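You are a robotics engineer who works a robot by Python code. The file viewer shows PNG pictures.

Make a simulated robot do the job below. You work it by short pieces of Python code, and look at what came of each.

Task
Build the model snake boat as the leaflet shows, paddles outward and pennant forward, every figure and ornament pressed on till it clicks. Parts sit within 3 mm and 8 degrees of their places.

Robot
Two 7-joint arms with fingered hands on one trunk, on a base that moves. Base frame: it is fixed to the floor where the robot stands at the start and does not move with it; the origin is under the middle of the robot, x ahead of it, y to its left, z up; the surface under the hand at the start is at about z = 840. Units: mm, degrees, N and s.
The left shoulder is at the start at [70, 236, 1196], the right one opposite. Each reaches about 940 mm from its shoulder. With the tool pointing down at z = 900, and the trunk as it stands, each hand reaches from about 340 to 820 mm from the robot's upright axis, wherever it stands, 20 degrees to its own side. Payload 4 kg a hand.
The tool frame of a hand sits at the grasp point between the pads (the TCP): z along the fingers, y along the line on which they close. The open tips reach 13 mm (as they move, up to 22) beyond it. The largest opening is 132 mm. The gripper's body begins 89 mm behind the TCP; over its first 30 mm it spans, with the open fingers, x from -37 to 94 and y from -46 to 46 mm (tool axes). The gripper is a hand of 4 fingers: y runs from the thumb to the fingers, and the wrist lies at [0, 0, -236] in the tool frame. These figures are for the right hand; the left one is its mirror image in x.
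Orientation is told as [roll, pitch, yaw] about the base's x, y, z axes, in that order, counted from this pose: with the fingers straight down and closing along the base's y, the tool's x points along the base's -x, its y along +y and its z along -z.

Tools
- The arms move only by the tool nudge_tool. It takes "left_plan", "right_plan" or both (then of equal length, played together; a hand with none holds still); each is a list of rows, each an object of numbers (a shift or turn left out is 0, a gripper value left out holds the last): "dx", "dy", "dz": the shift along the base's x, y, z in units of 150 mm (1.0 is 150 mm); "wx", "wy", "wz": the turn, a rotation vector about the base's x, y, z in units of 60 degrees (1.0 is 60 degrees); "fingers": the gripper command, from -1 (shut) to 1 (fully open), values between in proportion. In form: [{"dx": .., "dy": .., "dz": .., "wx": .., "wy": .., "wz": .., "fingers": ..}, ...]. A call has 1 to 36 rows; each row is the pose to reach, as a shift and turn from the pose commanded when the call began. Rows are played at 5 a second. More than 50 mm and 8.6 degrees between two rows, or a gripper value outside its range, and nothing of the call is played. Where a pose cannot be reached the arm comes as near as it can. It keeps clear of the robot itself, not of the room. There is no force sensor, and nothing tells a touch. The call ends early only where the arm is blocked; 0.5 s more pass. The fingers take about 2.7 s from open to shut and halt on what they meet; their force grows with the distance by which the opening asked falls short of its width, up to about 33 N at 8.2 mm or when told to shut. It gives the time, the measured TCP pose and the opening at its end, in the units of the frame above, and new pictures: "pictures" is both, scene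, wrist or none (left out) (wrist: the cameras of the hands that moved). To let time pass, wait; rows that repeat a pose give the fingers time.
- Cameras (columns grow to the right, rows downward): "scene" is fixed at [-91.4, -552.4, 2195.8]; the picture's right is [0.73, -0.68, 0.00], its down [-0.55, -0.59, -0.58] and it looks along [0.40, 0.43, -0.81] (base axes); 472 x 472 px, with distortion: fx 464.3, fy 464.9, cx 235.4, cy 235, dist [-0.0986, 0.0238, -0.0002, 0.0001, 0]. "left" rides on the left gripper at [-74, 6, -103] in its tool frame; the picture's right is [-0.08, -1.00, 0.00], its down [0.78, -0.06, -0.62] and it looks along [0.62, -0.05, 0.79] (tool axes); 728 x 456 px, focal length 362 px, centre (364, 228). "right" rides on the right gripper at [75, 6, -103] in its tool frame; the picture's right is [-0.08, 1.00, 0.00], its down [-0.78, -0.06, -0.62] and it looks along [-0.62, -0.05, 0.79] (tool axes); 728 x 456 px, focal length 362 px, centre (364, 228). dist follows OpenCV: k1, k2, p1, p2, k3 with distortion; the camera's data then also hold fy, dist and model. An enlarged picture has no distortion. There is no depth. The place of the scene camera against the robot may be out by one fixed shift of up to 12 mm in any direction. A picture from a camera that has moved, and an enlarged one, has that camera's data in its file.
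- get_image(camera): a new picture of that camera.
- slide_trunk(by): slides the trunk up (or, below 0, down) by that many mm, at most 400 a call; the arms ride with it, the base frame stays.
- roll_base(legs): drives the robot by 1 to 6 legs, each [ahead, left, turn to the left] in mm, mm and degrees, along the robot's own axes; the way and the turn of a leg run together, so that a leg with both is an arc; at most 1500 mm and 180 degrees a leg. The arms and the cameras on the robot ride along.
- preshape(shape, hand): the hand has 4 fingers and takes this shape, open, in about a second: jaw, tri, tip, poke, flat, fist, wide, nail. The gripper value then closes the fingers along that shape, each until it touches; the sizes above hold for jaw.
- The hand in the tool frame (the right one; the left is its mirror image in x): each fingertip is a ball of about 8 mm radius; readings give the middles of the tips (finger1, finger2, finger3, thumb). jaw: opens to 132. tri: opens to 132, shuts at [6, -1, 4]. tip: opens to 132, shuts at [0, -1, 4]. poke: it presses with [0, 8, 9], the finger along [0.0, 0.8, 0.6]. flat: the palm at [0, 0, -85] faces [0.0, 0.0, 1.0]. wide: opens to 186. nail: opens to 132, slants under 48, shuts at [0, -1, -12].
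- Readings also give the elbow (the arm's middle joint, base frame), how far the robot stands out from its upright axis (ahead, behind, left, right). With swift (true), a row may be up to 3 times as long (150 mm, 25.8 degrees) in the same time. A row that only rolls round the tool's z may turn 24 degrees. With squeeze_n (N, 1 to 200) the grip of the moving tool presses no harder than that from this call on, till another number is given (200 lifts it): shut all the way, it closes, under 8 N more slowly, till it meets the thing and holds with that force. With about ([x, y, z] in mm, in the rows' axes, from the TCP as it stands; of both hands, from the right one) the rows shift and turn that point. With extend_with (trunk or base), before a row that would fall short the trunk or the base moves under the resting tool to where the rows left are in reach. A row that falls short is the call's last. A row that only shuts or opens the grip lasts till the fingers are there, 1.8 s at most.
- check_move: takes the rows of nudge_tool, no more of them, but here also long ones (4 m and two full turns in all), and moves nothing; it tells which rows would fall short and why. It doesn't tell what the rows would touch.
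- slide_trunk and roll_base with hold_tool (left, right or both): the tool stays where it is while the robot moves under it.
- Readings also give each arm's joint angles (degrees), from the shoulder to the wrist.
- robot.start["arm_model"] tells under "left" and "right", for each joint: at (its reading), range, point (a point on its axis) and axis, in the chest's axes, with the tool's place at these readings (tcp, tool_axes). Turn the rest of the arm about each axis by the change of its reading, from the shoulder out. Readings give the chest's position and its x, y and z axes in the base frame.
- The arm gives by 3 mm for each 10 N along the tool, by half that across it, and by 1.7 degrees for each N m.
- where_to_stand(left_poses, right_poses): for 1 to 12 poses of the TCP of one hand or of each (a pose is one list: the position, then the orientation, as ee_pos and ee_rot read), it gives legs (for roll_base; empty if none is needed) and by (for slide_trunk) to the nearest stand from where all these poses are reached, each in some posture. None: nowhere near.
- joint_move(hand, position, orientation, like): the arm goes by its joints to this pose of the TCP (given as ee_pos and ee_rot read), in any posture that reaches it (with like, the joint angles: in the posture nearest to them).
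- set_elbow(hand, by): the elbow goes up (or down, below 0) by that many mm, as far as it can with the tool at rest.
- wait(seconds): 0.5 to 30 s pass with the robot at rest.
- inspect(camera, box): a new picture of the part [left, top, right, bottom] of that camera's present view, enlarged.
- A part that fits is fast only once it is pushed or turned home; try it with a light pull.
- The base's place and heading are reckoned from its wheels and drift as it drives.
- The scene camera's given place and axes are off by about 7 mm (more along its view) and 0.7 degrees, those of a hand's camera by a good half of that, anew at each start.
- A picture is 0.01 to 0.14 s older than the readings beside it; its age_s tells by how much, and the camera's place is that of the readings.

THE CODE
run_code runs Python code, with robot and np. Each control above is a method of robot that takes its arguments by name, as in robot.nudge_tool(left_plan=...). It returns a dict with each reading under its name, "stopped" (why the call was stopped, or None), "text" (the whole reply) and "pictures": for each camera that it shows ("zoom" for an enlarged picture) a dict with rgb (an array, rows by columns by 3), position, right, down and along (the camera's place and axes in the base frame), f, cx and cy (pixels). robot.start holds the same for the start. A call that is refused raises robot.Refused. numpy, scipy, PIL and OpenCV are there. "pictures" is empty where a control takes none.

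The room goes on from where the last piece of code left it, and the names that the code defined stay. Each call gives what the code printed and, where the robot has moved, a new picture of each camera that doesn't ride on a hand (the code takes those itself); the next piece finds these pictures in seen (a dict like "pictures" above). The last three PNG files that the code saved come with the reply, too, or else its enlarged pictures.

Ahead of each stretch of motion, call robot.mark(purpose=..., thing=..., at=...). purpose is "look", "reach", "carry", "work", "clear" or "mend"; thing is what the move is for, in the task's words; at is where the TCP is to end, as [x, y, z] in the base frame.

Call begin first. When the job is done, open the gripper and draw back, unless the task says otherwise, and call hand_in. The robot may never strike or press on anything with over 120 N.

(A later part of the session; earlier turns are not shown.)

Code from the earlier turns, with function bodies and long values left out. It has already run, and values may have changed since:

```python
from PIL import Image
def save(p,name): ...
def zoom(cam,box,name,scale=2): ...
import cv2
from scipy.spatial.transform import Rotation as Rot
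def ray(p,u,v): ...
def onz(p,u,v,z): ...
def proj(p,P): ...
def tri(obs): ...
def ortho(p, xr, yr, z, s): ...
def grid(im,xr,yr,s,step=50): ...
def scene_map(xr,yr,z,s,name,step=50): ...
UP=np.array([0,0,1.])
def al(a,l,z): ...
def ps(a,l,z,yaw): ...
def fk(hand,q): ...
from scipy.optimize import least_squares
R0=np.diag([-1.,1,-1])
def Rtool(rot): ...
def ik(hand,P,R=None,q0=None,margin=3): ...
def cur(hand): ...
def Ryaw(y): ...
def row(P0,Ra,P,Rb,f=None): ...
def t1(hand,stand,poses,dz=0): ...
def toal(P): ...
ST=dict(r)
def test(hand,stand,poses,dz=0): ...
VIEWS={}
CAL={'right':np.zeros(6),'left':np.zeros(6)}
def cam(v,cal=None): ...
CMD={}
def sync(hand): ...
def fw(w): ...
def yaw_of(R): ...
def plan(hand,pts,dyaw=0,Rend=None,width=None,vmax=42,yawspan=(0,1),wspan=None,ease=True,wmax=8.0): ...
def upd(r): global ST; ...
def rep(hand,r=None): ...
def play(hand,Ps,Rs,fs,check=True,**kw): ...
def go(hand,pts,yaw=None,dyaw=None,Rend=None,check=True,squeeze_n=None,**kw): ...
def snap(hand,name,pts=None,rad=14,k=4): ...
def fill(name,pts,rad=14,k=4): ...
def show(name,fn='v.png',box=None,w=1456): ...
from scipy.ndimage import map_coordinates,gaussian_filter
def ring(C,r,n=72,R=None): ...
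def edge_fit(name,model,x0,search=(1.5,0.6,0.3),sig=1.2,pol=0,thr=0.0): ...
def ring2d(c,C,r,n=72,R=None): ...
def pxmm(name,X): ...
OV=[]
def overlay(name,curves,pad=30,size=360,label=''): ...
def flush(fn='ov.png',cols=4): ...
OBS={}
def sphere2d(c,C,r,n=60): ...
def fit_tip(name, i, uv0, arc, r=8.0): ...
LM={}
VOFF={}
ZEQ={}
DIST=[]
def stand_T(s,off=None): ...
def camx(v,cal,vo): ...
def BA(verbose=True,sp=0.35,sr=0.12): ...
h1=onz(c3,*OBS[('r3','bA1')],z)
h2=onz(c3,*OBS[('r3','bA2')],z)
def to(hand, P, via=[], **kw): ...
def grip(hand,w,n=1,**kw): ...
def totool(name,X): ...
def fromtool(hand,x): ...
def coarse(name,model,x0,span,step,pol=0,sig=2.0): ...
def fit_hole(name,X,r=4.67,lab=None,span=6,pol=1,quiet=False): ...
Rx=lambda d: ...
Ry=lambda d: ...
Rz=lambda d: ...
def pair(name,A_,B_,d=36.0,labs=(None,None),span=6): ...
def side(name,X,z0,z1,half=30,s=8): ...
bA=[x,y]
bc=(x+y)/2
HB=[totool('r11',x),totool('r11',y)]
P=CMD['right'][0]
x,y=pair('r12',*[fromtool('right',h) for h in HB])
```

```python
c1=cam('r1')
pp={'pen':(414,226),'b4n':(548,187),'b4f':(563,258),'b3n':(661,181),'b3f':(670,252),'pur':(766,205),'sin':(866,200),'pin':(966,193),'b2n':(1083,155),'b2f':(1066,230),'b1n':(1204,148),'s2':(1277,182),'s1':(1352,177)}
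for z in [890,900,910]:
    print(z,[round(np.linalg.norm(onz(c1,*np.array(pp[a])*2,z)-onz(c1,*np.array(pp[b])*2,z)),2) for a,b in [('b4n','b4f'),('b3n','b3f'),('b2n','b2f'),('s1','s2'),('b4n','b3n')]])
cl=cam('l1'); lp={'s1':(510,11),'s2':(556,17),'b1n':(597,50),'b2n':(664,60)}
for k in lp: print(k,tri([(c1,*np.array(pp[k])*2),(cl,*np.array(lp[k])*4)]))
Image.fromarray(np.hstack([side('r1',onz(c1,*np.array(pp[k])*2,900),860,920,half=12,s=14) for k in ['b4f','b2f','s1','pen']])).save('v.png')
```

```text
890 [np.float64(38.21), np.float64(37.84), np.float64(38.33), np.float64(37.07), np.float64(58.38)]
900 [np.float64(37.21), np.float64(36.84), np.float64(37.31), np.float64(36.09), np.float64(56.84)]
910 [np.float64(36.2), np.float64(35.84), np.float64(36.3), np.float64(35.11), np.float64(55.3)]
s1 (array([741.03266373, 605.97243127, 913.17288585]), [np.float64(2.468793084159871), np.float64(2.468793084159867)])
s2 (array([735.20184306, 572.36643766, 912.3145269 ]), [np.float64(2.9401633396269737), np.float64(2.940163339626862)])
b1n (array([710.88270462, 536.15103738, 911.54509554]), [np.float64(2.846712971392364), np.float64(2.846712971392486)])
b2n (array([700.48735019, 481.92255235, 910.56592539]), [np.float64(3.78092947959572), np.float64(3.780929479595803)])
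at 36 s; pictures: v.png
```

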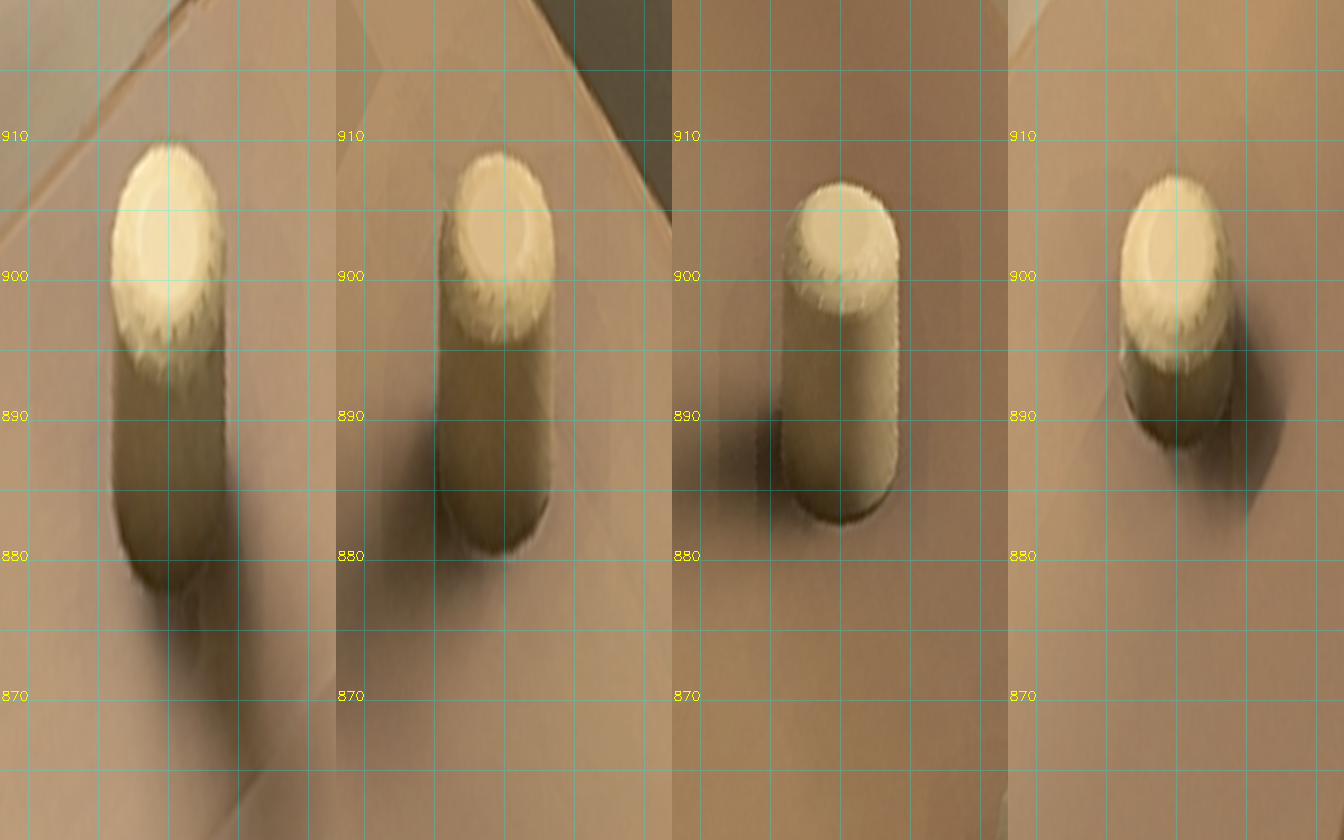

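```python
PEG=[(4.0,-7),(4.0,-2.1),(3.2,-0.9),(2.1,0)]
def sil(c,X,prof,R=None,n=90):
    ax=UP if R is None else R[:,2]
    cs=[proj(c,ring(np.asarray(X)+ax*z,max(r,0.01),48,R)) for r,z in prof]; allp=np.vstack(cs); o=allp.min(0)-3; s=700/(allp.max(0)-allp.min(0)+6).max()
    m=np.zeros((712,712),np.uint8)
    for a,b in zip(cs[:-1],cs[1:]): cv2.fillConvexPoly(m,cv2.convexHull(np.round((np.vstack([a,b])-o)*s*16).astype(np.int32)),255,cv2.LINE_AA,4)
    ct=max(cv2.findContours((m>200).astype(np.uint8),cv2.RETR_EXTERNAL,cv2.CHAIN_APPROX_NONE)[0],key=len)[:,0].astype(float)
    ct=gaussian_filter(ct,(3,0),mode='wrap'); t=np.roll(ct,-5,0)-np.roll(ct,5,0); nn=np.stack([-t[:,1],t[:,0]],1); nn/=np.linalg.norm(nn,axis=1)[:,None]
    if ((ct-ct.mean(0))*nn).sum()<0: nn=-nn
    idx=np.linspace(0,len(ct),n,endpoint=False).astype(int); p=ct[idx]/s+o; nn=nn[idx]
    zs=np.concatenate([np.linspace(a[1],b[1],6) for a,b in zip(prof[:-1],prof[1:])]); rs=np.concatenate([np.linspace(a[0],b[0],6) for a,b in zip(prof[:-1],prof[1:])])
    dd=np.array([np.linalg.norm(p[:,None]-proj(c,ring(np.asarray(X)+ax*z,max(r,.01),72,R))[None],axis=2).min(1) for r,z in zip(rs,zs)])
    return p,nn,zs[dd.argmin(0)]
def fit_rev(name,X,prof,zmin=-99,lab=None,span=4,quiet=False,mask=None,size=240,n=90,pol=0):
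    c=cam(name); X=np.array(X,float); k=pxmm(name,X)
    for it in range(2):
        p,nn,zs=sil(c,X,prof,n=n); sel=zs>=zmin
        if mask is not None: sel&=mask(p,nn,zs)
        p,nn=p[sel],nn[sel]; u0=proj(c,X); z=X[2]
        m=lambda x:(p+proj(c,[x[0],x[1],z])-u0,nn)
        x=X[:2]
        if it==0 and span>0: x=coarse(name,m,x,span,max(0.15,span/30),pol,sig=1.5)
        x,q,e=edge_fit(name,m,x,search=(max(0.5*k,2.5),max(0.3*k,2)),pol=pol); X=np.r_[x,z]
    overlay(name,[m(x)[0][::2]],label=str(lab),size=size,pad=15)
    if lab: OBS[(name,lab)]=proj(c,X)
    if not quiet: print(name,lab,X.round(2),'q %.2f'%q)
    return X
PG={}
for k_ in pp:
    PG[k_]=fit_rev('r1',onz(c1,*np.array(pp[k_])*2,903.5 if k_ in('pen','pur','sin','pin') else 912),PEG,zmin=-6.5,lab=k_)
flush(cols=7)
for k_ in PG: print(k_,toal(PG[k_]))
```

```text
r1 pen [664.07 150.39 903.5 ] q 0.12
r1 b4n [659.56 227.73 912.  ] q 0.04
r1 b4f [695.38 221.38 912.  ] q 0.01
r1 b3n [669.29 282.45 912.  ] q 0.02
r1 b3f [700.11 278.45 912.  ] q 0.71
r1 pur [689.93 330.26 903.5 ] q 0.40
r1 sin [704.71 378.98 903.5 ] q 0.07
r1 pin [713.57 428.65 903.5 ] q 0.04
r1 b2n [704.75 482.   912.  ] q 0.01
r1 b2f [740.68 475.64 912.  ] q 0.02
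r1 b1n [714.52 536.92 912.  ] q 0.01
r1 s2 [739.64 573.76 912.  ] q 0.03
r1 s1 [745.85 608.73 912.  ] q 0.04
pen [632.4 252.4 903.5]
b4n [615.8 328.1 912. ]
b4f [652.2 327.4 912. ]
b3n [616.9 383.7 912. ]
b3f [647.9 384.5 912. ]
pur [629.8 434.1 903.5]
sin [636.8 484.6 903.5]
pin [637.7 535.  903.5]
b2n [620.7 586.3 912. ]
b2f [657.2 585.7 912. ]
b1n [621.7 642.1 912. ]
s2 [640.8 682.4 912. ]
s1 [641.4 717.9 912. ]
at 36 s; pictures: ov.png
```

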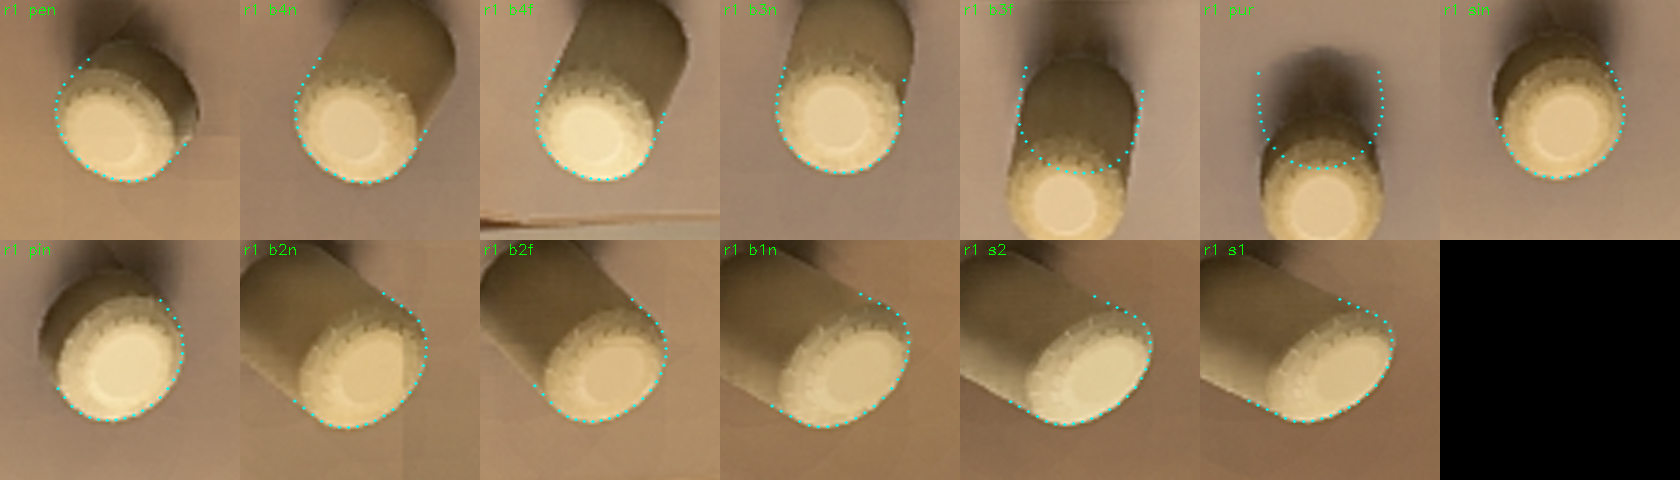

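```python
for k_ in ['b3f','pur']: PG[k_]=fit_rev('r1',onz(c1,*np.array(pp[k_])*2,903.5 if k_ in('pen','pur','sin','pin') else 912),PEG,zmin=-6.5,lab=k_,span=1.5)
OV.clear()
def wire2d(c,polys):
    ps_,ns=[],[]
    for P3 in polys:
        p=proj(c,P3); t=np.gradient(p,axis=0); nn=np.stack([t[:,1],-t[:,0]],1); nn/=np.linalg.norm(nn,axis=1)[:,None]; ps_.append(p);ns.append(nn)
    return np.vstack(ps_),np.vstack(ns)
def seg(a,b,n=10): return np.linspace(np.array(a,float),np.array(b,float),n)
def arc(C,r,a0,a1,n=16): a=np.radians(np.linspace(a0,a1,n)); return np.array(C,float)+np.stack([np.cos(a),np.sin(a),0*a],1)*r
BD=np.array([34.0,11.0,8.8,4.67])
def bench_polys(d,gap=12):
    hl,hw,t,r=d  # frame: origin top centre, z up, x toward the camera
    P=[seg([hl,-hw+1.5,0],[hl,hw-1.5,0]),seg([-hl,-hw+1.5,0],[-hl,hw-1.5,0]),seg([hl,-hw+1.5,-t],[hl,hw-1.5,-t])]
    for s in(-1,1):
        P+=[seg([hl-1.5,s*hw,0],[gap,s*hw,0]),seg([-hl+1.5,s*hw,0],[-gap-3,s*hw,0]),arc([s*18,0,0],r,0,345,24)]
    P+=[arc([18,0,-t],r,140,220,8),arc([-18,0,-t],r,165,195,4)]
    return P
def fit_wire(name,polys,C,R,dims=None,free_dims=False,search=(1.5,0.7,0.35),size=500,dof=6):
    c=cam(name); k=pxmm(name,C); C=np.array(C,float)
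    def pose(x):
        w=x[3:6] if dof==6 else np.array([0,0,x[5]])
        return C+x[:3],Rot.from_rotvec(w/50).as_matrix()@R
    def m(x):
        C_,R_=pose(x); return wire2d(c,[C_+p@R_.T for p in polys(x[6:] if free_dims else dims)])
    x0=np.r_[np.zeros(6),dims if free_dims else []]
    x,q,e=edge_fit(name,m,x0,search=[max(s*k,2) for s in search])
    overlay(name,[m(x)[0]],size=size,pad=25); C_,R_=pose(x)
    if free_dims: print('dims',x[6:].round(2))
    return C_,R_,q
def benchframe(a,b):   # a: hole toward the camera
    e=(a-b); e[2]=0; e/=np.linalg.norm(e); return (a+b)/2,np.stack([e,np.cross(UP,e),UP],1)
def eul(R): return Rot.from_matrix(R).as_euler('xyz',degrees=True).round(2)
x,y=pair('r3',h2,h1);OV.clear(); C,R=benchframe(x,y); C,R,q=fit_wire('r3',bench_polys,C,R,BD,True,dof=4); print(C,eul(R),q)
x,y=pair('r10',*bA);OV.pop();OV.pop(); C,R=benchframe(x,y); C,R,q=fit_wire('r10',bench_polys,C,R,BD,True,dof=4); print(C,eul(R),q)
flush()
```

```text
r1 b3f [705.11 276.1  912.  ] q 0.05
r1 pur [695.8  329.15 903.5 ] q 0.02
dims [33.98 10.93  8.53  4.67]
[877.88387291   2.50050191 849.80381423] [  0.     0.   -78.66] 0.20388220913691474
dims [33.95 10.97  8.55  4.67]
[882.9964426    4.89628351 848.54493338] [  0.     0.   101.95] 0.46897628071994
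at 36 s; pictures: ov.png
```

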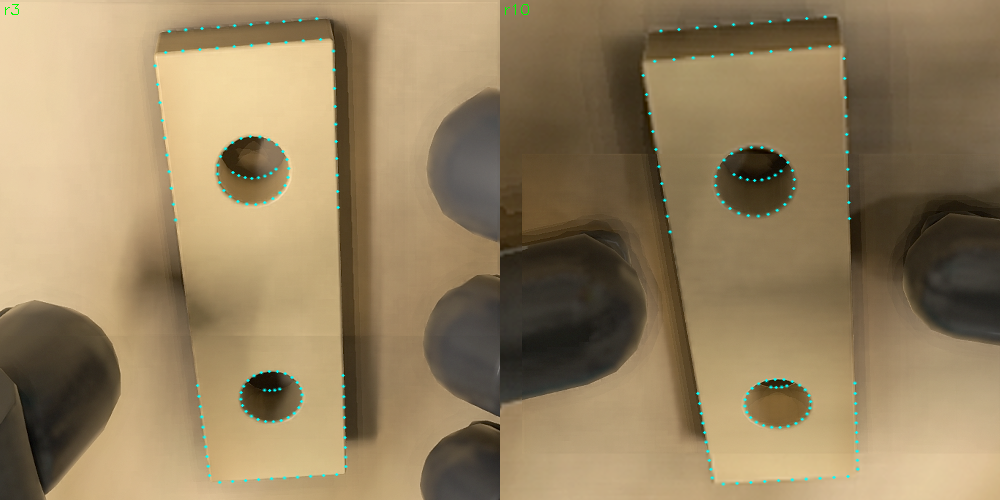

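```python
BD=np.array([33.97,10.95,8.54,4.67])
def inhand(name,Ct,Rt,polys=bench_polys,dims=None,**kw):
    v=VIEWS[name]; C,R,q=fit_wire(name,polys,v['P']+v['R']@Ct,v['R']@Rt,BD if dims is None else dims,**kw)
    Ct2,Rt2=v['R'].T@(C-v['P']),v['R'].T@R
    print(name,'in hand',Ct2.round(2),'world',C.round(2),eul(R),'q %.2f'%q); return Ct2,Rt2
Rb0=np.diag([1.,-1,-1])
Ct,Rt=inhand('r11',np.array([-0.5,-3.2,-14.0]),Rb0)
Ct,Rt=inhand('r12',Ct,Rt); flush()
b4=(PG['b4n']+PG['b4f'])/2
go('right',[[865,8,950],[780,40,1035],[700,130,1035],[b4[0],b4[1]-12,1005]],yaw=-10.1,yawspan=(0.15,0.8),vmax=36)
print(ST['right_fingertips'])
snap('right','r13',[PG[k] for k in PG]+[fromtool('right',Ct+[s,0,0]) for s in(20,-20)],rad=10); show('r13')
```

```text
r11 in hand [ -0.6   -3.21 -13.88] world [882.4    4.68 849.59] [ -0.74  -0.11 102.09] q 0.48
r12 in hand [ -2.13  -3.79 -12.4 ] world [881.14   2.99 880.61] [ -0.84  -0.2  102.05] q 0.44
right t 40.0 pos [ 676.4  211.1 1005. ] rot [0.3, -0.1, -10.2] w 18.2 meas-cmd [-1.1 -1.5  0. ] q [130.7, 33.2, -118.6, 118.3, -69.9, 26.9, 83.0]  
[[23.3, 82.2, 2.2], [0.2, 15.1, -11.7], [-23.0, 86.0, -0.5], [0.2, -21.4, -12.7]]
at 40 s; pictures: scene, ov.png, v.png
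```

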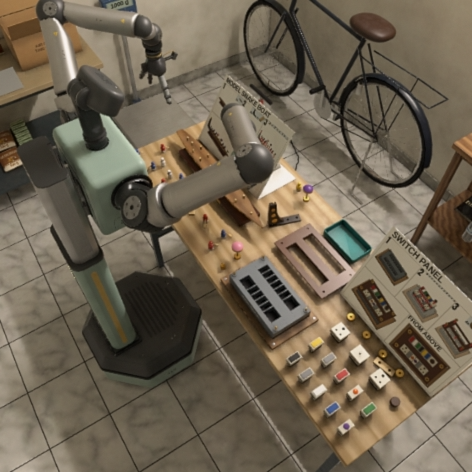

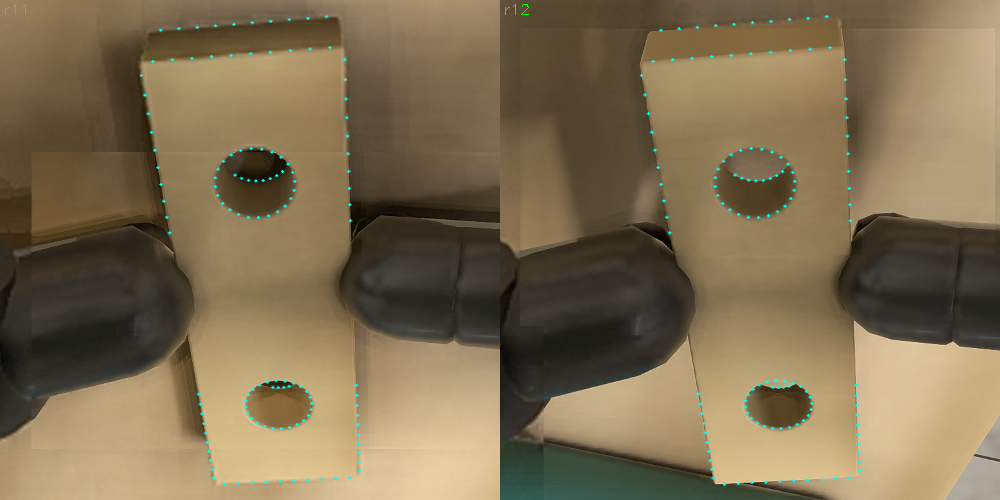

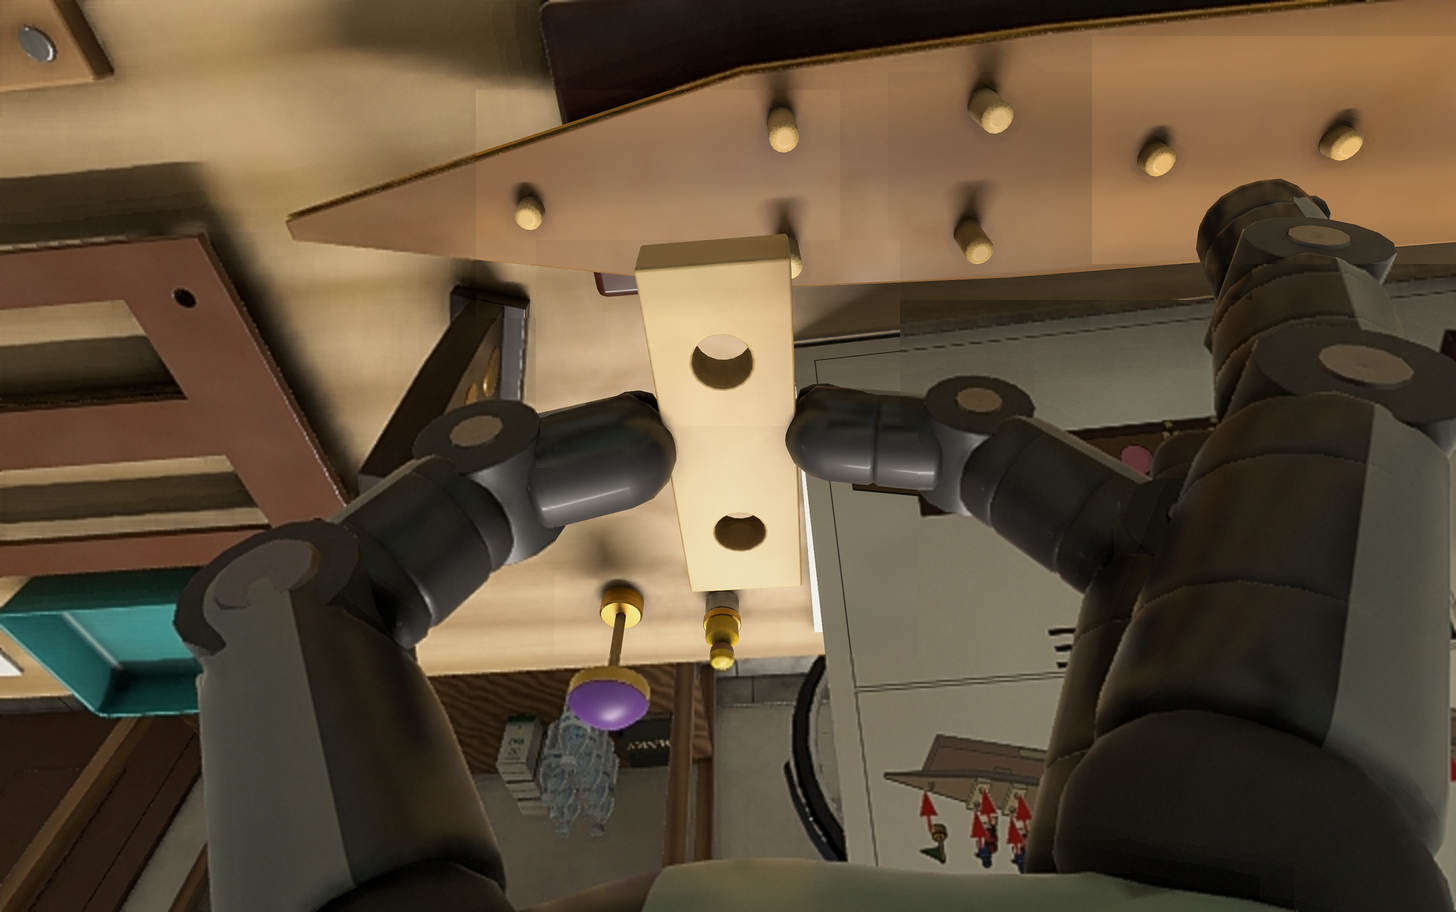

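```python
for n,v in VIEWS.items(): print(n,(v['R'].T@(v['Pc']-v['P'])).round(2),eul(v['R'].T@v['Rc']))
for k_ in ['pen','b4n','b3n','b3f','pur','sin']: fit_rev('r13',PG[k_],PEG,zmin=-6.5,lab=k_,span=2.5)
flush(cols=6)
Ct,Rt=inhand('r13',Ct,Rt);OV.clear()
```

```text
r1 [  74.12    5.88 -102.76] [-3.805e+01 -4.000e-02  9.455e+01]
l1 [ -73.91    4.37 -102.85] [-38.11  -0.24 -94.33]
r2 [  74.53    5.95 -103.29] [-38.05  -0.    94.31]
r3 [  73.81    7.49 -103.53] [-3.804e+01 -4.000e-02  9.446e+01]
r4 [  75.36    7.22 -103.05] [-3.811e+01  6.000e-02  9.438e+01]
r4b [  75.34    7.31 -103.05] [-3.814e+01  1.000e-02  9.440e+01]
r5 [  72.84    5.07 -102.15] [-3.803e+01  9.000e-02  9.449e+01]
r6 [  73.46    5.37 -102.92] [-38.17   0.13  94.42]
r7 [  74.23    4.83 -101.78] [-3.790e+01  6.000e-02  9.436e+01]
r8 [  75.74    4.6  -103.54] [-38.08   0.13  94.58]
r9 [  76.71    5.87 -100.94] [-3.81e+01  3.00e-02  9.44e+01]
r10 [  76.22    6.66 -101.34] [-3.800e+01  6.000e-02  9.443e+01]
r11 [  75.64    5.14 -102.64] [-3.809e+01  2.000e-02  9.445e+01]
r12 [  73.98    4.42 -101.77] [-3.797e+01  8.000e-02  9.446e+01]
r13 [  75.62    5.09 -102.61] [-38.1   -0.13  94.35]
r13 pen [663.18 149.9  903.5 ] q 0.04
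r13 b4n [658.57 227.88 912.  ] q 0.26
r13 b3n [668.34 283.13 912.  ] q 0.25
r13 b3f [704.5  276.85 912.  ] q 0.02
r13 pur [695.01 330.05 903.5 ] q 0.10
r13 sin [703.88 380.23 903.5 ] q 0.23
r13 in hand [ -0.85  -3.3  -13.59] world [ 676.62  207.64 1018.58] [ -1.7   -0.46 170.12] q 0.74
at 40 s; pictures: ov.png
```

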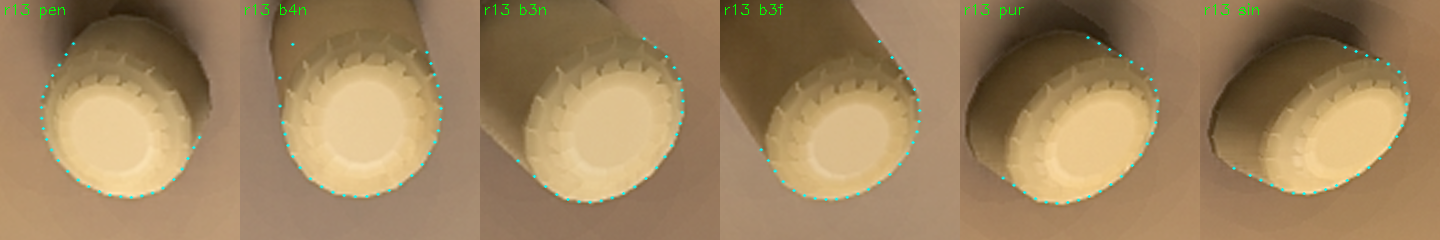

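```python
rv=[v for v in VIEWS.values() if v['hand']=='right']
MOUNT={'right':(np.array([74.8,5.9,-102.6]),Rot.from_matrix([v['R'].T@v['Rc'] for v in rv]).mean().as_matrix()),
       'left':(np.array([-74.0,5.7,-102.8]),VIEWS['l1']['R'].T@VIEWS['l1']['Rc'])}
def rigid(v):
    if 'raw' not in v: v['raw']=(v['P'].copy(),v['R'].copy(),v['Pc'].copy(),v['Rc'].copy())
    P,R,Pc,Rc=v['raw']; t,M=MOUNT[v['hand']]
    R=Rot.from_matrix([R,Rc@M.T]).mean().as_matrix(); P=(P+Pc-R@t)/2
    v.update(P=P,R=R,Pc=P+R@t,Rc=R@M)
for v in VIEWS.values(): rigid(v)
_snap=snap
def snap(hand,name,pts=None,rad=14):
    v=_snap(hand,name); rigid(v); v['cmd']=CMD[hand]
    if pts is not None: fill(name,pts,rad)
    return v
for k_ in PG: ZEQ[k_]='short' if k_ in('pen','pur','sin','pin') else 'tall'
BA(sp=0.45,sr=0.1)
for n in ['r11','r12','r13']: Ct,Rt=inhand(n,Ct,Rt)
OV.clear()
```

```text
right rot [ 0.17 -0.15  0.1 ] t [-2.5   6.7  -3.65] sd [0.2  0.14 0.2 ] [0.57 0.66 0.83]
left rot [0. 0. 0.] t [-0. -0. -0.] sd [0.5 0.5 0.5] [4. 4. 4.]
rms px 0.36 bad []
   r1 [-0.01  0.02 -0.03] [-0.05 -0.08 -0.01]
   r13 [-0.    0.    0.02] [-0.    0.06 -0.05]
   r2 [-0.    0.05 -0.02] [-0.67 -0.12 -0.06]
   r3 [ 0.01 -0.01  0.  ] [0.75 0.14 0.11]
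   r8 [-0.  0. -0.] [-0. -0.  0.]
   bA1 [875.69  20.52 849.69] [0.36 0.55 1.08] 3
   bA2 [882.85 -14.77 849.69] [0.39 0.55 1.13] 2
   singer [913.9 143.2 881.6] [0.59 0.77 1.1 ] 2
   umb [898.    88.39 851.01] [0.45 0.7  1.17] 2
   bAc1 [861.92  34.34 849.75] [0.39 0.58 1.09] 2
   bAc2 [883.14  38.32 849.63] [0.39 0.61 1.1 ] 2
   fh [782.92 -18.73 865.64] [0.83 0.42 1.39] 2
   pen [663.21 151.27 906.53] [0.61 0.9  1.59] 2
   b4n [658.42 228.25 915.37] [0.64 0.55 1.54] 2
   b3n [667.91 282.61 915.37] [0.76 0.49 1.54] 2
   b3f [703.42 276.45 915.37] [0.87 0.46 1.54] 2
   pur [694.16 328.94 906.54] [0.92 0.51 1.58] 2
   sin [702.78 378.33 906.53] [1.06 0.64 1.59] 2
tips [ -1.  -5.   5.   2.   1. -10.   1.   7.  -2.   0.  -2.  10.]
r11 in hand [ -2.    -2.21 -14.07] world [883.2    3.84 849.81] [ -0.7   -0.29 102.21] q 0.49
r12 in hand [ -2.01  -2.17 -13.69] world [882.06   2.92 881.45] [ -0.63  -0.37 102.17] q 0.44
r13 in hand [ -2.19  -2.15 -13.83] world [ 677.67  208.17 1018.84] [ -1.34  -0.67 170.18] q 0.73
at 40 s; pictures: none, as the robot has not moved
```

```python
DIST+= [('b3n','b3f',36.0),('b4n','b4f',36.0),('b2n','b2f',36.0),('b1n','b1f',36.0)]
BA(False,sp=0.45,sr=0.1)
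def camv(n): v=VIEWS[n]; return camx(v,CAL[v['hand']],VOFF.get(n,np.zeros(6)))
ZT,ZS=LM['b3n'][2],LM['pen'][2]
for k_ in PG: PG[k_]=LM[k_].copy() if k_ in LM else onz(camv('r1'),*OBS[('r1',k_)],ZS if ZEQ[k_]=='short' else ZT)
def boatframe():
    ax=PG['s1']-PG['pen']; ax[2]=0; ax/=np.linalg.norm(ax); return PG['sin']*[1,1,0],np.array([ax[1],-ax[0],0]),ax
O,ea,el=boatframe(); BYAW=np.degrees(np.arctan2(ea[1],ea[0])); print(BYAW,ZT,ZS)
for k_ in PG: print(k_,round((PG[k_]-O)@ea,2),round((PG[k_]-O)@el,2))
def aim(hand,name,Ct,Rt,Cw,Rw):
    """commanded pose that brings the held part (Ct,Rt in the tool) to (Cw,Rw), judged from view name"""
    v=VIEWS[name]; Pc_,Rc_=v['cmd']; R=Rw@Rt.T; P=Cw-R@Ct
    return Pc_+(P-v['P']),R@v['R'].T@Rc_
VIEWS['r13']['cmd']=CMD['right']
b4=(PG['b4n']+PG['b4f'])/2; Rw=Rz(BYAW+180)
Pn,Rn=aim('right','r13',Ct,Rt,b4+[0,0,6+9],Rw); print(Pn,eul(Rn@R0.T))
go('right',[Pn+[0,0,25],Pn],Rend=Rn,vmax=25)
snap('right','r14',[PG[k] for k in ['pen','b3n','b3f','pur']]+[fromtool('right',Ct+[s,0,0]) for s in(20,-20)],rad=10); show('r14'); print(ST['right_fingertips'])
```

```text
right rot [ 0.17 -0.15  0.09] t [-2.5   6.71 -3.64] sd [0.19 0.14 0.19] [0.57 0.65 0.83]
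left rot [ 0. -0. -0.] t [-0. -0. -0.] sd [0.5 0.5 0.5] [4. 4. 4.]
rms px 0.36 bad []
-9.892838499635978 915.468943691587 906.6117864821118
pen 0.04 -230.41
b4n -17.9 -155.42
b4f 18.14 -155.35
b3n -17.9 -100.26
b3f 18.11 -100.23
pur -0.01 -50.12
sin 0.0 0.0
pin -0.01 49.96
b2n -17.97 100.25
b2f 18.07 100.2
b1n -17.97 155.3
s2 0.06 195.35
s1 0.04 230.34
[676.06186089 229.24148538 916.55608123] [ -1.34  -0.67 -10.16]
right t 41.6 pos [674.5 226.8 915.5] rot [-1.0, -0.6, -10.3] w 18.2 meas-cmd [-1.6 -2.4 -1.1] q [120.5, 28.9, -121.6, 119.4, -64.6, 14.8, 88.0]  
[[23.3, 82.2, 2.2], [0.2, 15.1, -11.7], [-23.0, 86.0, -0.5], [0.2, -21.4, -12.7]]
at 42 s; pictures: scene, v.png
```

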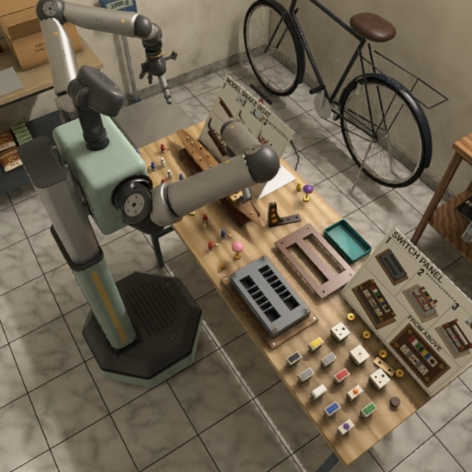

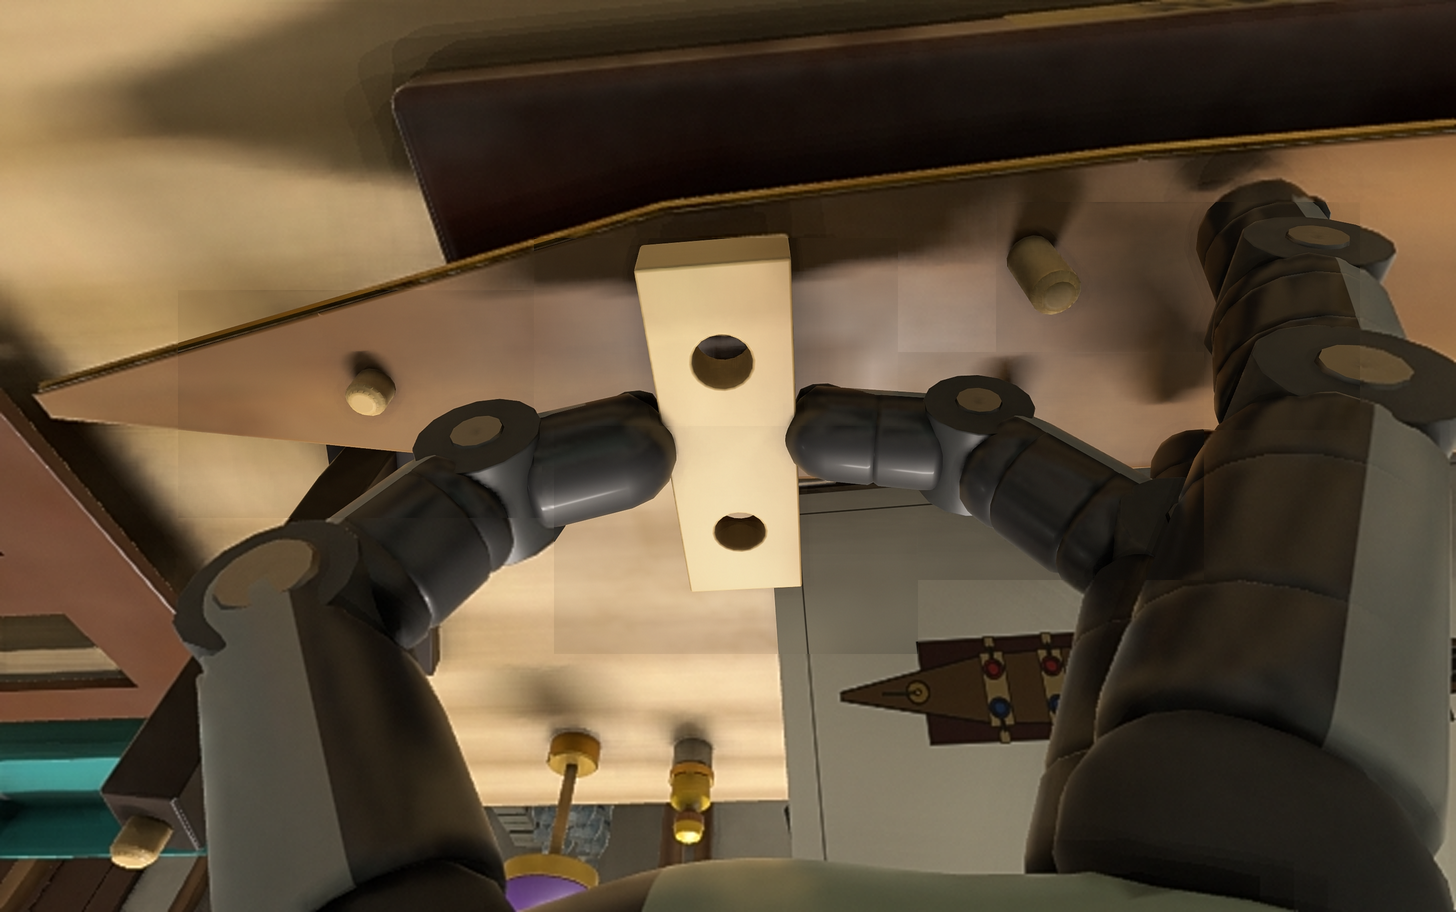

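```python
LAY={'pen':(0,-230,-9),'b4n':(-18,-155,0),'b4f':(18,-155,0),'b3n':(-18,-100,0),'b3f':(18,-100,0),'pur':(0,-50,-9),'sin':(0,0,-9),'pin':(0,50,-9),'b2n':(-18,100,0),'b2f':(18,100,0),'b1n':(-18,155,0),'b1f':(18,155,0),'s2':(0,195,0),'s1':(0,230,0)}
BOAT=np.array([O[0],O[1],ZT+0.3,BYAW])
def peg(k,B=None):
    B=BOAT if B is None else B
    return B[:3]+Rz(B[3])@np.array(LAY[k] if isinstance(k,str) else k,float)
def boat_in(name,labs,B0=None,fit=True,span=2.5,sig=(3,3,3,0.15),record=True):
    B0=BOAT if B0 is None else B0; c=cam(name); ob={}
    for k in labs:
        ob[k]=proj(c,fit_rev(name,peg(k,B0),PEG,zmin=-6.5,lab=k if record else None,span=span,quiet=True)) if fit else OBS[(name,k)]
    f=lambda B:np.r_[np.concatenate([proj(c,peg(k,B))-ob[k] for k in labs])/1.0,(B-B0)/sig]
    s=least_squares(f,B0); print(name,'boat',s.x.round(2),'d',(s.x-B0).round(2),'res',s.fun[:-4].round(1)); return s.x
B=boat_in('r14',['pen','b3n'])
Ct,Rt=inhand('r14',Ct,Rt); flush()
v=VIEWS['r14']; Cw=v['P']+v['R']@Ct; print('bench - pegs',(Cw-peg((0,-155,0),B)).round(2))
```

```text
r14 boat [703.22 377.98 915.46 -10.01] d [ 0.49 -0.32 -0.31 -0.12] res [ 0.   0.3 -0.  -0.2]
r14 in hand [ -2.25  -2.19 -13.62] world [675.65 225.33 929.87] [  1.05   0.21 170.06] q 0.55
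bench - pegs [-6.200e-01 -1.000e-02  1.441e+01]
at 42 s; pictures: ov.png
```

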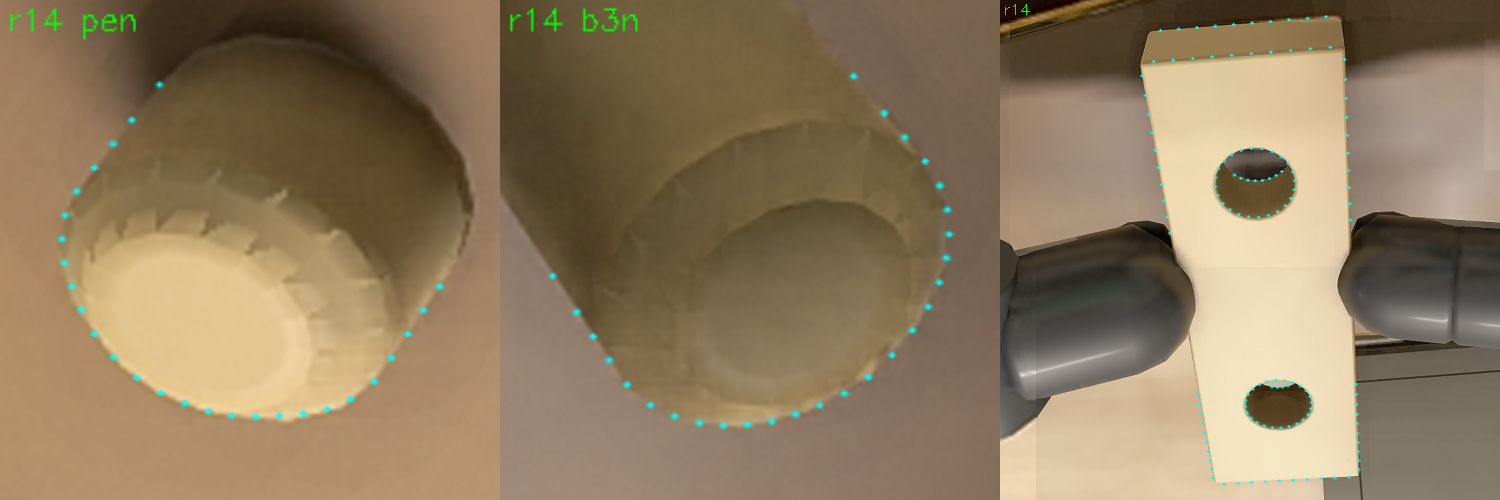

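```python
Pn,Rn=aim('right','r14',Ct,Rt,peg((0,-155,9+3),B),Rz(B[3]+180))
go('right',[Pn,Pn+[0,0,-6]],Rend=Rn,vmax=4)
P,R=CMD['right']
play('right',[P+[0,0,-0.5*i] for i in range(1,6)],[R]*5,[-1]*5,squeeze_n=12); print(ST['right_fingertips'])
snap('right','r15',[peg('pen'),peg('b3n')]+[fromtool('right',Ct+[s,0,0]) for s in(20,-20)],rad=10); show('r15')
Ct,Rt=inhand('r15',Ct,Rt); OV.clear()
```

```text
right t 42.7 pos [674.5 228.4 909.2] rot [-0.2, -0.5, -10.2] w 18.2 meas-cmd [-2.2 -1.1  1. ] q [119.4, 29.6, -122.0, 119.1, -63.7, 13.7, 87.3]  
right t 44.0 pos [674.3 227.3 907.3] rot [0.2, -0.5, -10.3] w 16.3 meas-cmd [-2.4 -2.2  1.6] q [119.2, 29.8, -122.0, 119.2, -63.5, 13.5, 87.2]  
[[22.8, 80.4, 2.8], [0.2, 15.1, -11.7], [-22.7, 80.6, 1.7], [-0.4, -20.6, -13.1]]
r15 in hand [ -2.19  -1.96 -13.86] world [676.57 225.56 920.78] [ 7.6000e-01 -1.4000e-01  1.7013e+02] q 0.45
at 44 s; pictures: scene, v.png
```

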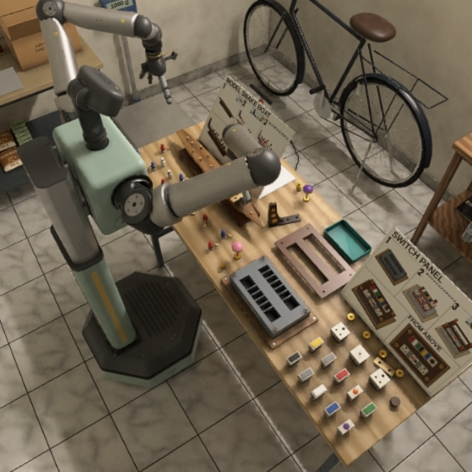

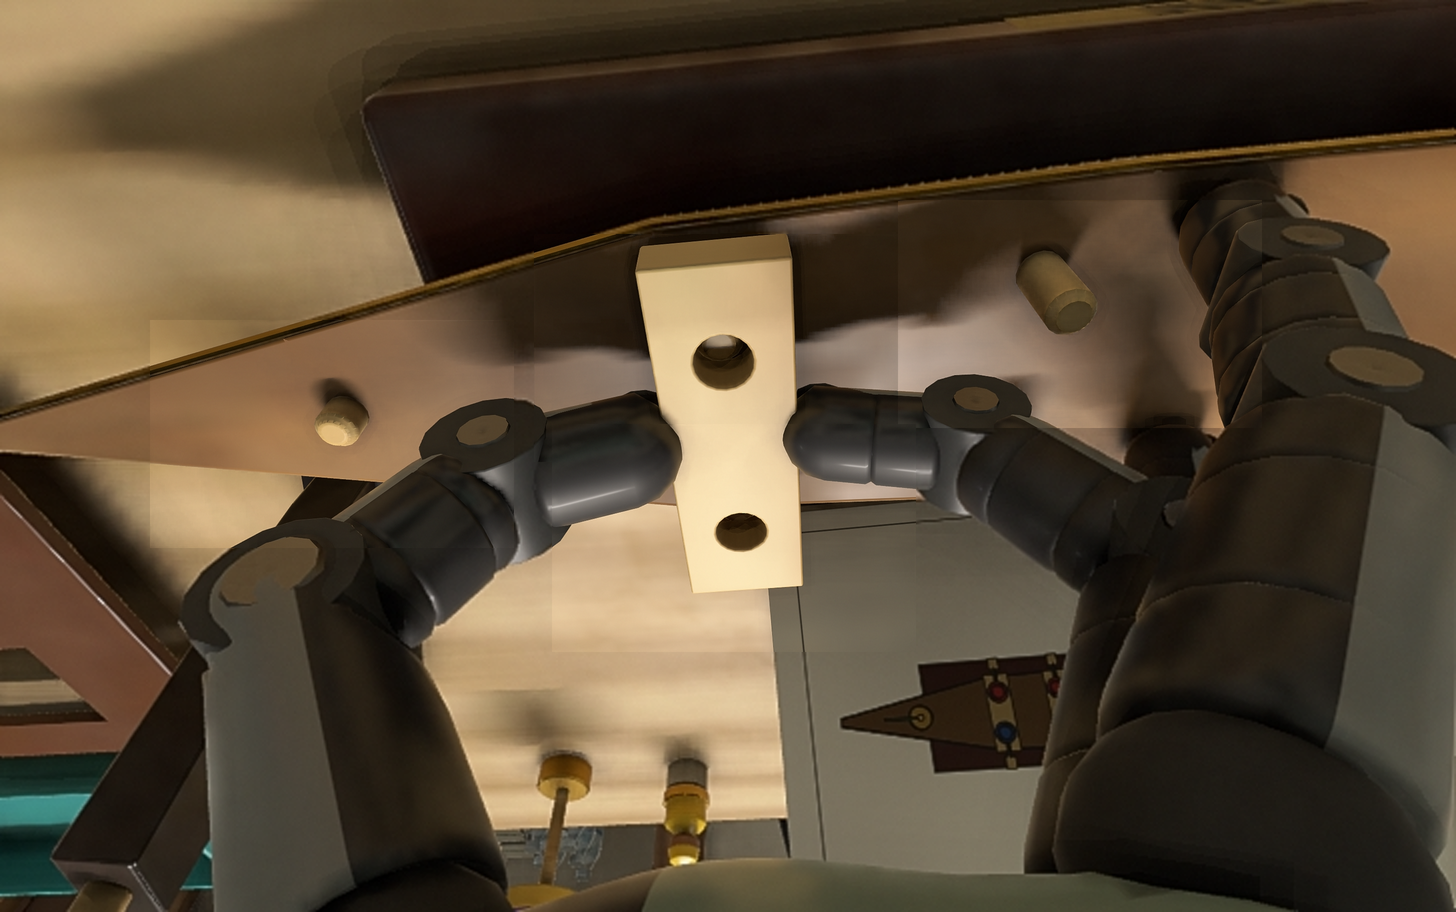

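```python
grip('right',13,n=5,squeeze_n=6)
```

```text
right t 45.2 pos [674.3 227.4 907.4] rot [0.3, -0.5, -10.3] w 16.6 meas-cmd [-2.4 -2.1  1.7] q [119.2, 29.9, -121.9, 119.2, -63.4, 13.4, 87.2]  
   tips [[22.7, 79.4, 2.9], [0.2, 15.1, -11.7], [-22.8, 79.5, 2.6], [-0.4, -20.6, -13.1]]
at 45 s; pictures: scene
```

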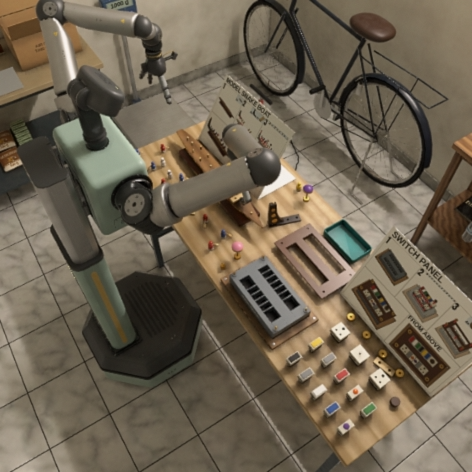

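```python
grip('right',17,n=5,squeeze_n=200)
snap('right','r16',[fromtool('right',Ct+[s,0,0]) for s in(20,-20)],rad=10); show('r16')
Ct,Rt=inhand('r16',Ct,Rt); OV.clear()
```

```text
right t 46.7 pos [674.1 227.4 907.2] rot [0.3, -0.5, -10.1] w 18.2 meas-cmd [-2.6 -2.1  1.5] q [119.2, 29.9, -122.0, 119.2, -63.4, 13.5, 87.2]  
   tips [[23.1, 80.0, 2.5], [0.2, 15.9, -10.5], [-22.7, 79.6, 2.7], [0.1, -21.3, -12.1]]
r16 in hand [ -2.19  -1.99 -12.95] world [676.34 225.66 919.82] [  1.19  -0.59 170.2 ] q 0.47
at 47 s; pictures: scene, v.png
```

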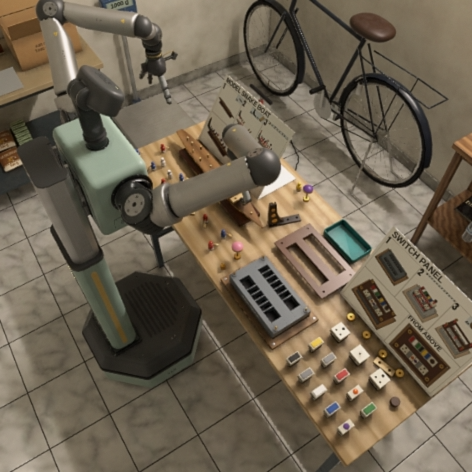

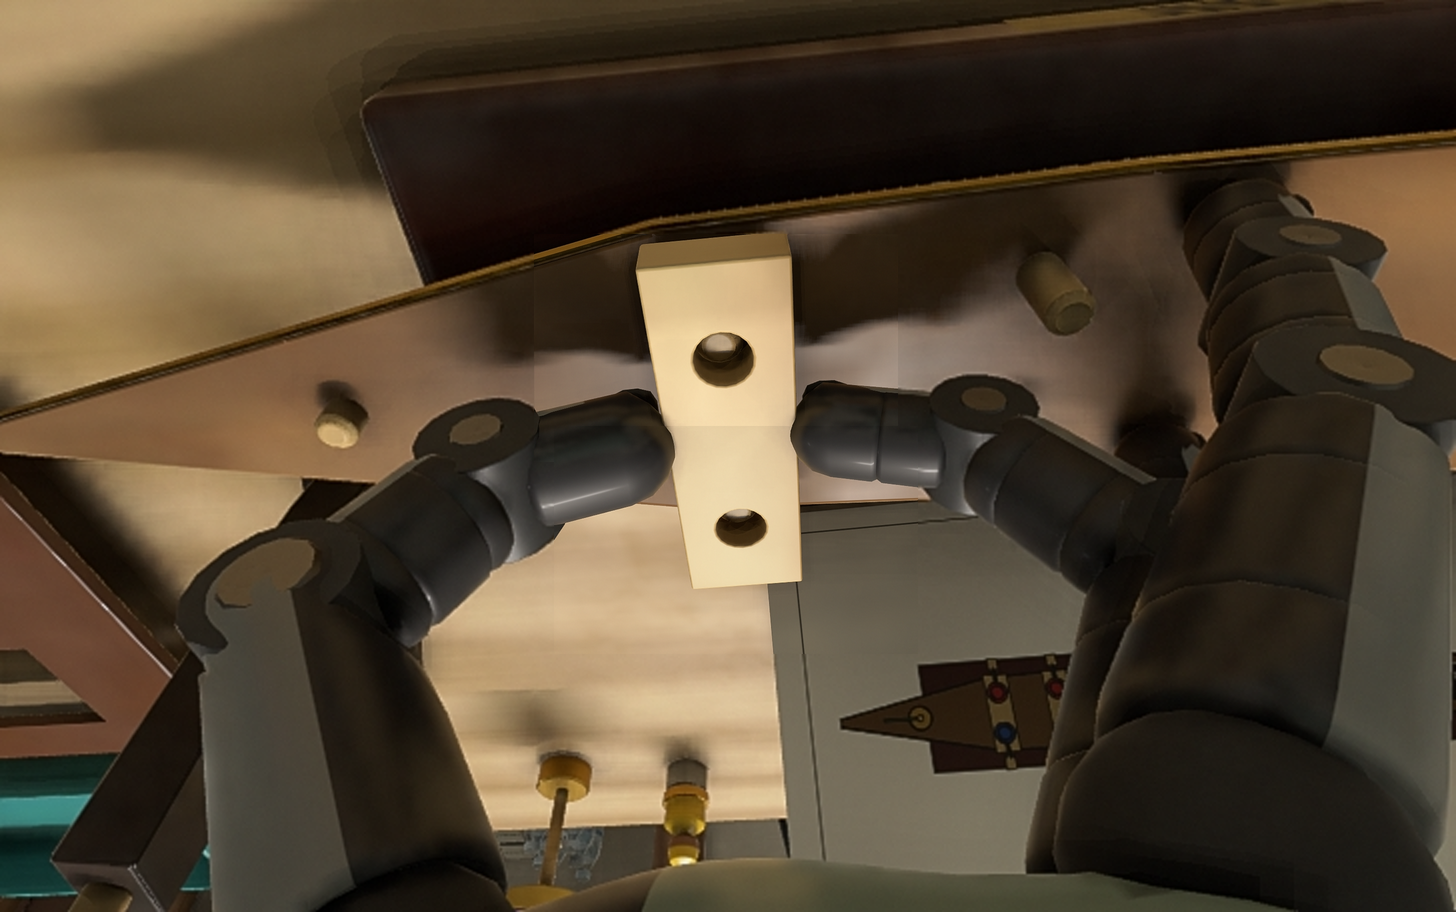

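```python
P,R=CMD['right']; piv=Ct+[0,0,4.5]
R2=R@Rx(5); print((R2@[0,80,10]-R@[0,80,10]).round(1))
if (R2@[0,80,10])[2]<(R@[0,80,10])[2]: R2=R@Rx(-5)
P2=P+R@piv-R2@piv+[0,0,-5.5]
go('right',[P2],Rend=R2,vmax=2.5)
robot.mark(purpose='clear',thing='bench',at=[float(x) for x in P2+[0,0,60]])
grip('right',30,n=2)
snap('right','r17',[peg((0,-155,-8)),peg('pen'),peg('b3n')],rad=20); show('r17')
```

```text
[-0.2 -1.2 -6.9]
right t 48.0 pos [676.  227.4 901.5] rot [5.1, -0.6, -10.3] w 17.8 meas-cmd [-0.8 -2.8  1.1] q [117.9, 34.6, -122.0, 120.4, -60.2, 11.8, 84.7]  
right t 49.2 pos [676.2 227.  901.1] rot [4.8, -0.6, -10.3] w 30.7 meas-cmd [-0.6 -3.2  0.7] q [117.9, 34.4, -122.1, 120.4, -60.4, 11.7, 84.8]  
   tips [[23.3, 101.8, -12.1], [0.4, 23.1, -11.6], [-23.3, 101.5, -12.4], [-0.8, -24.9, -11.6]]
at 49 s; pictures: scene, v.png
```

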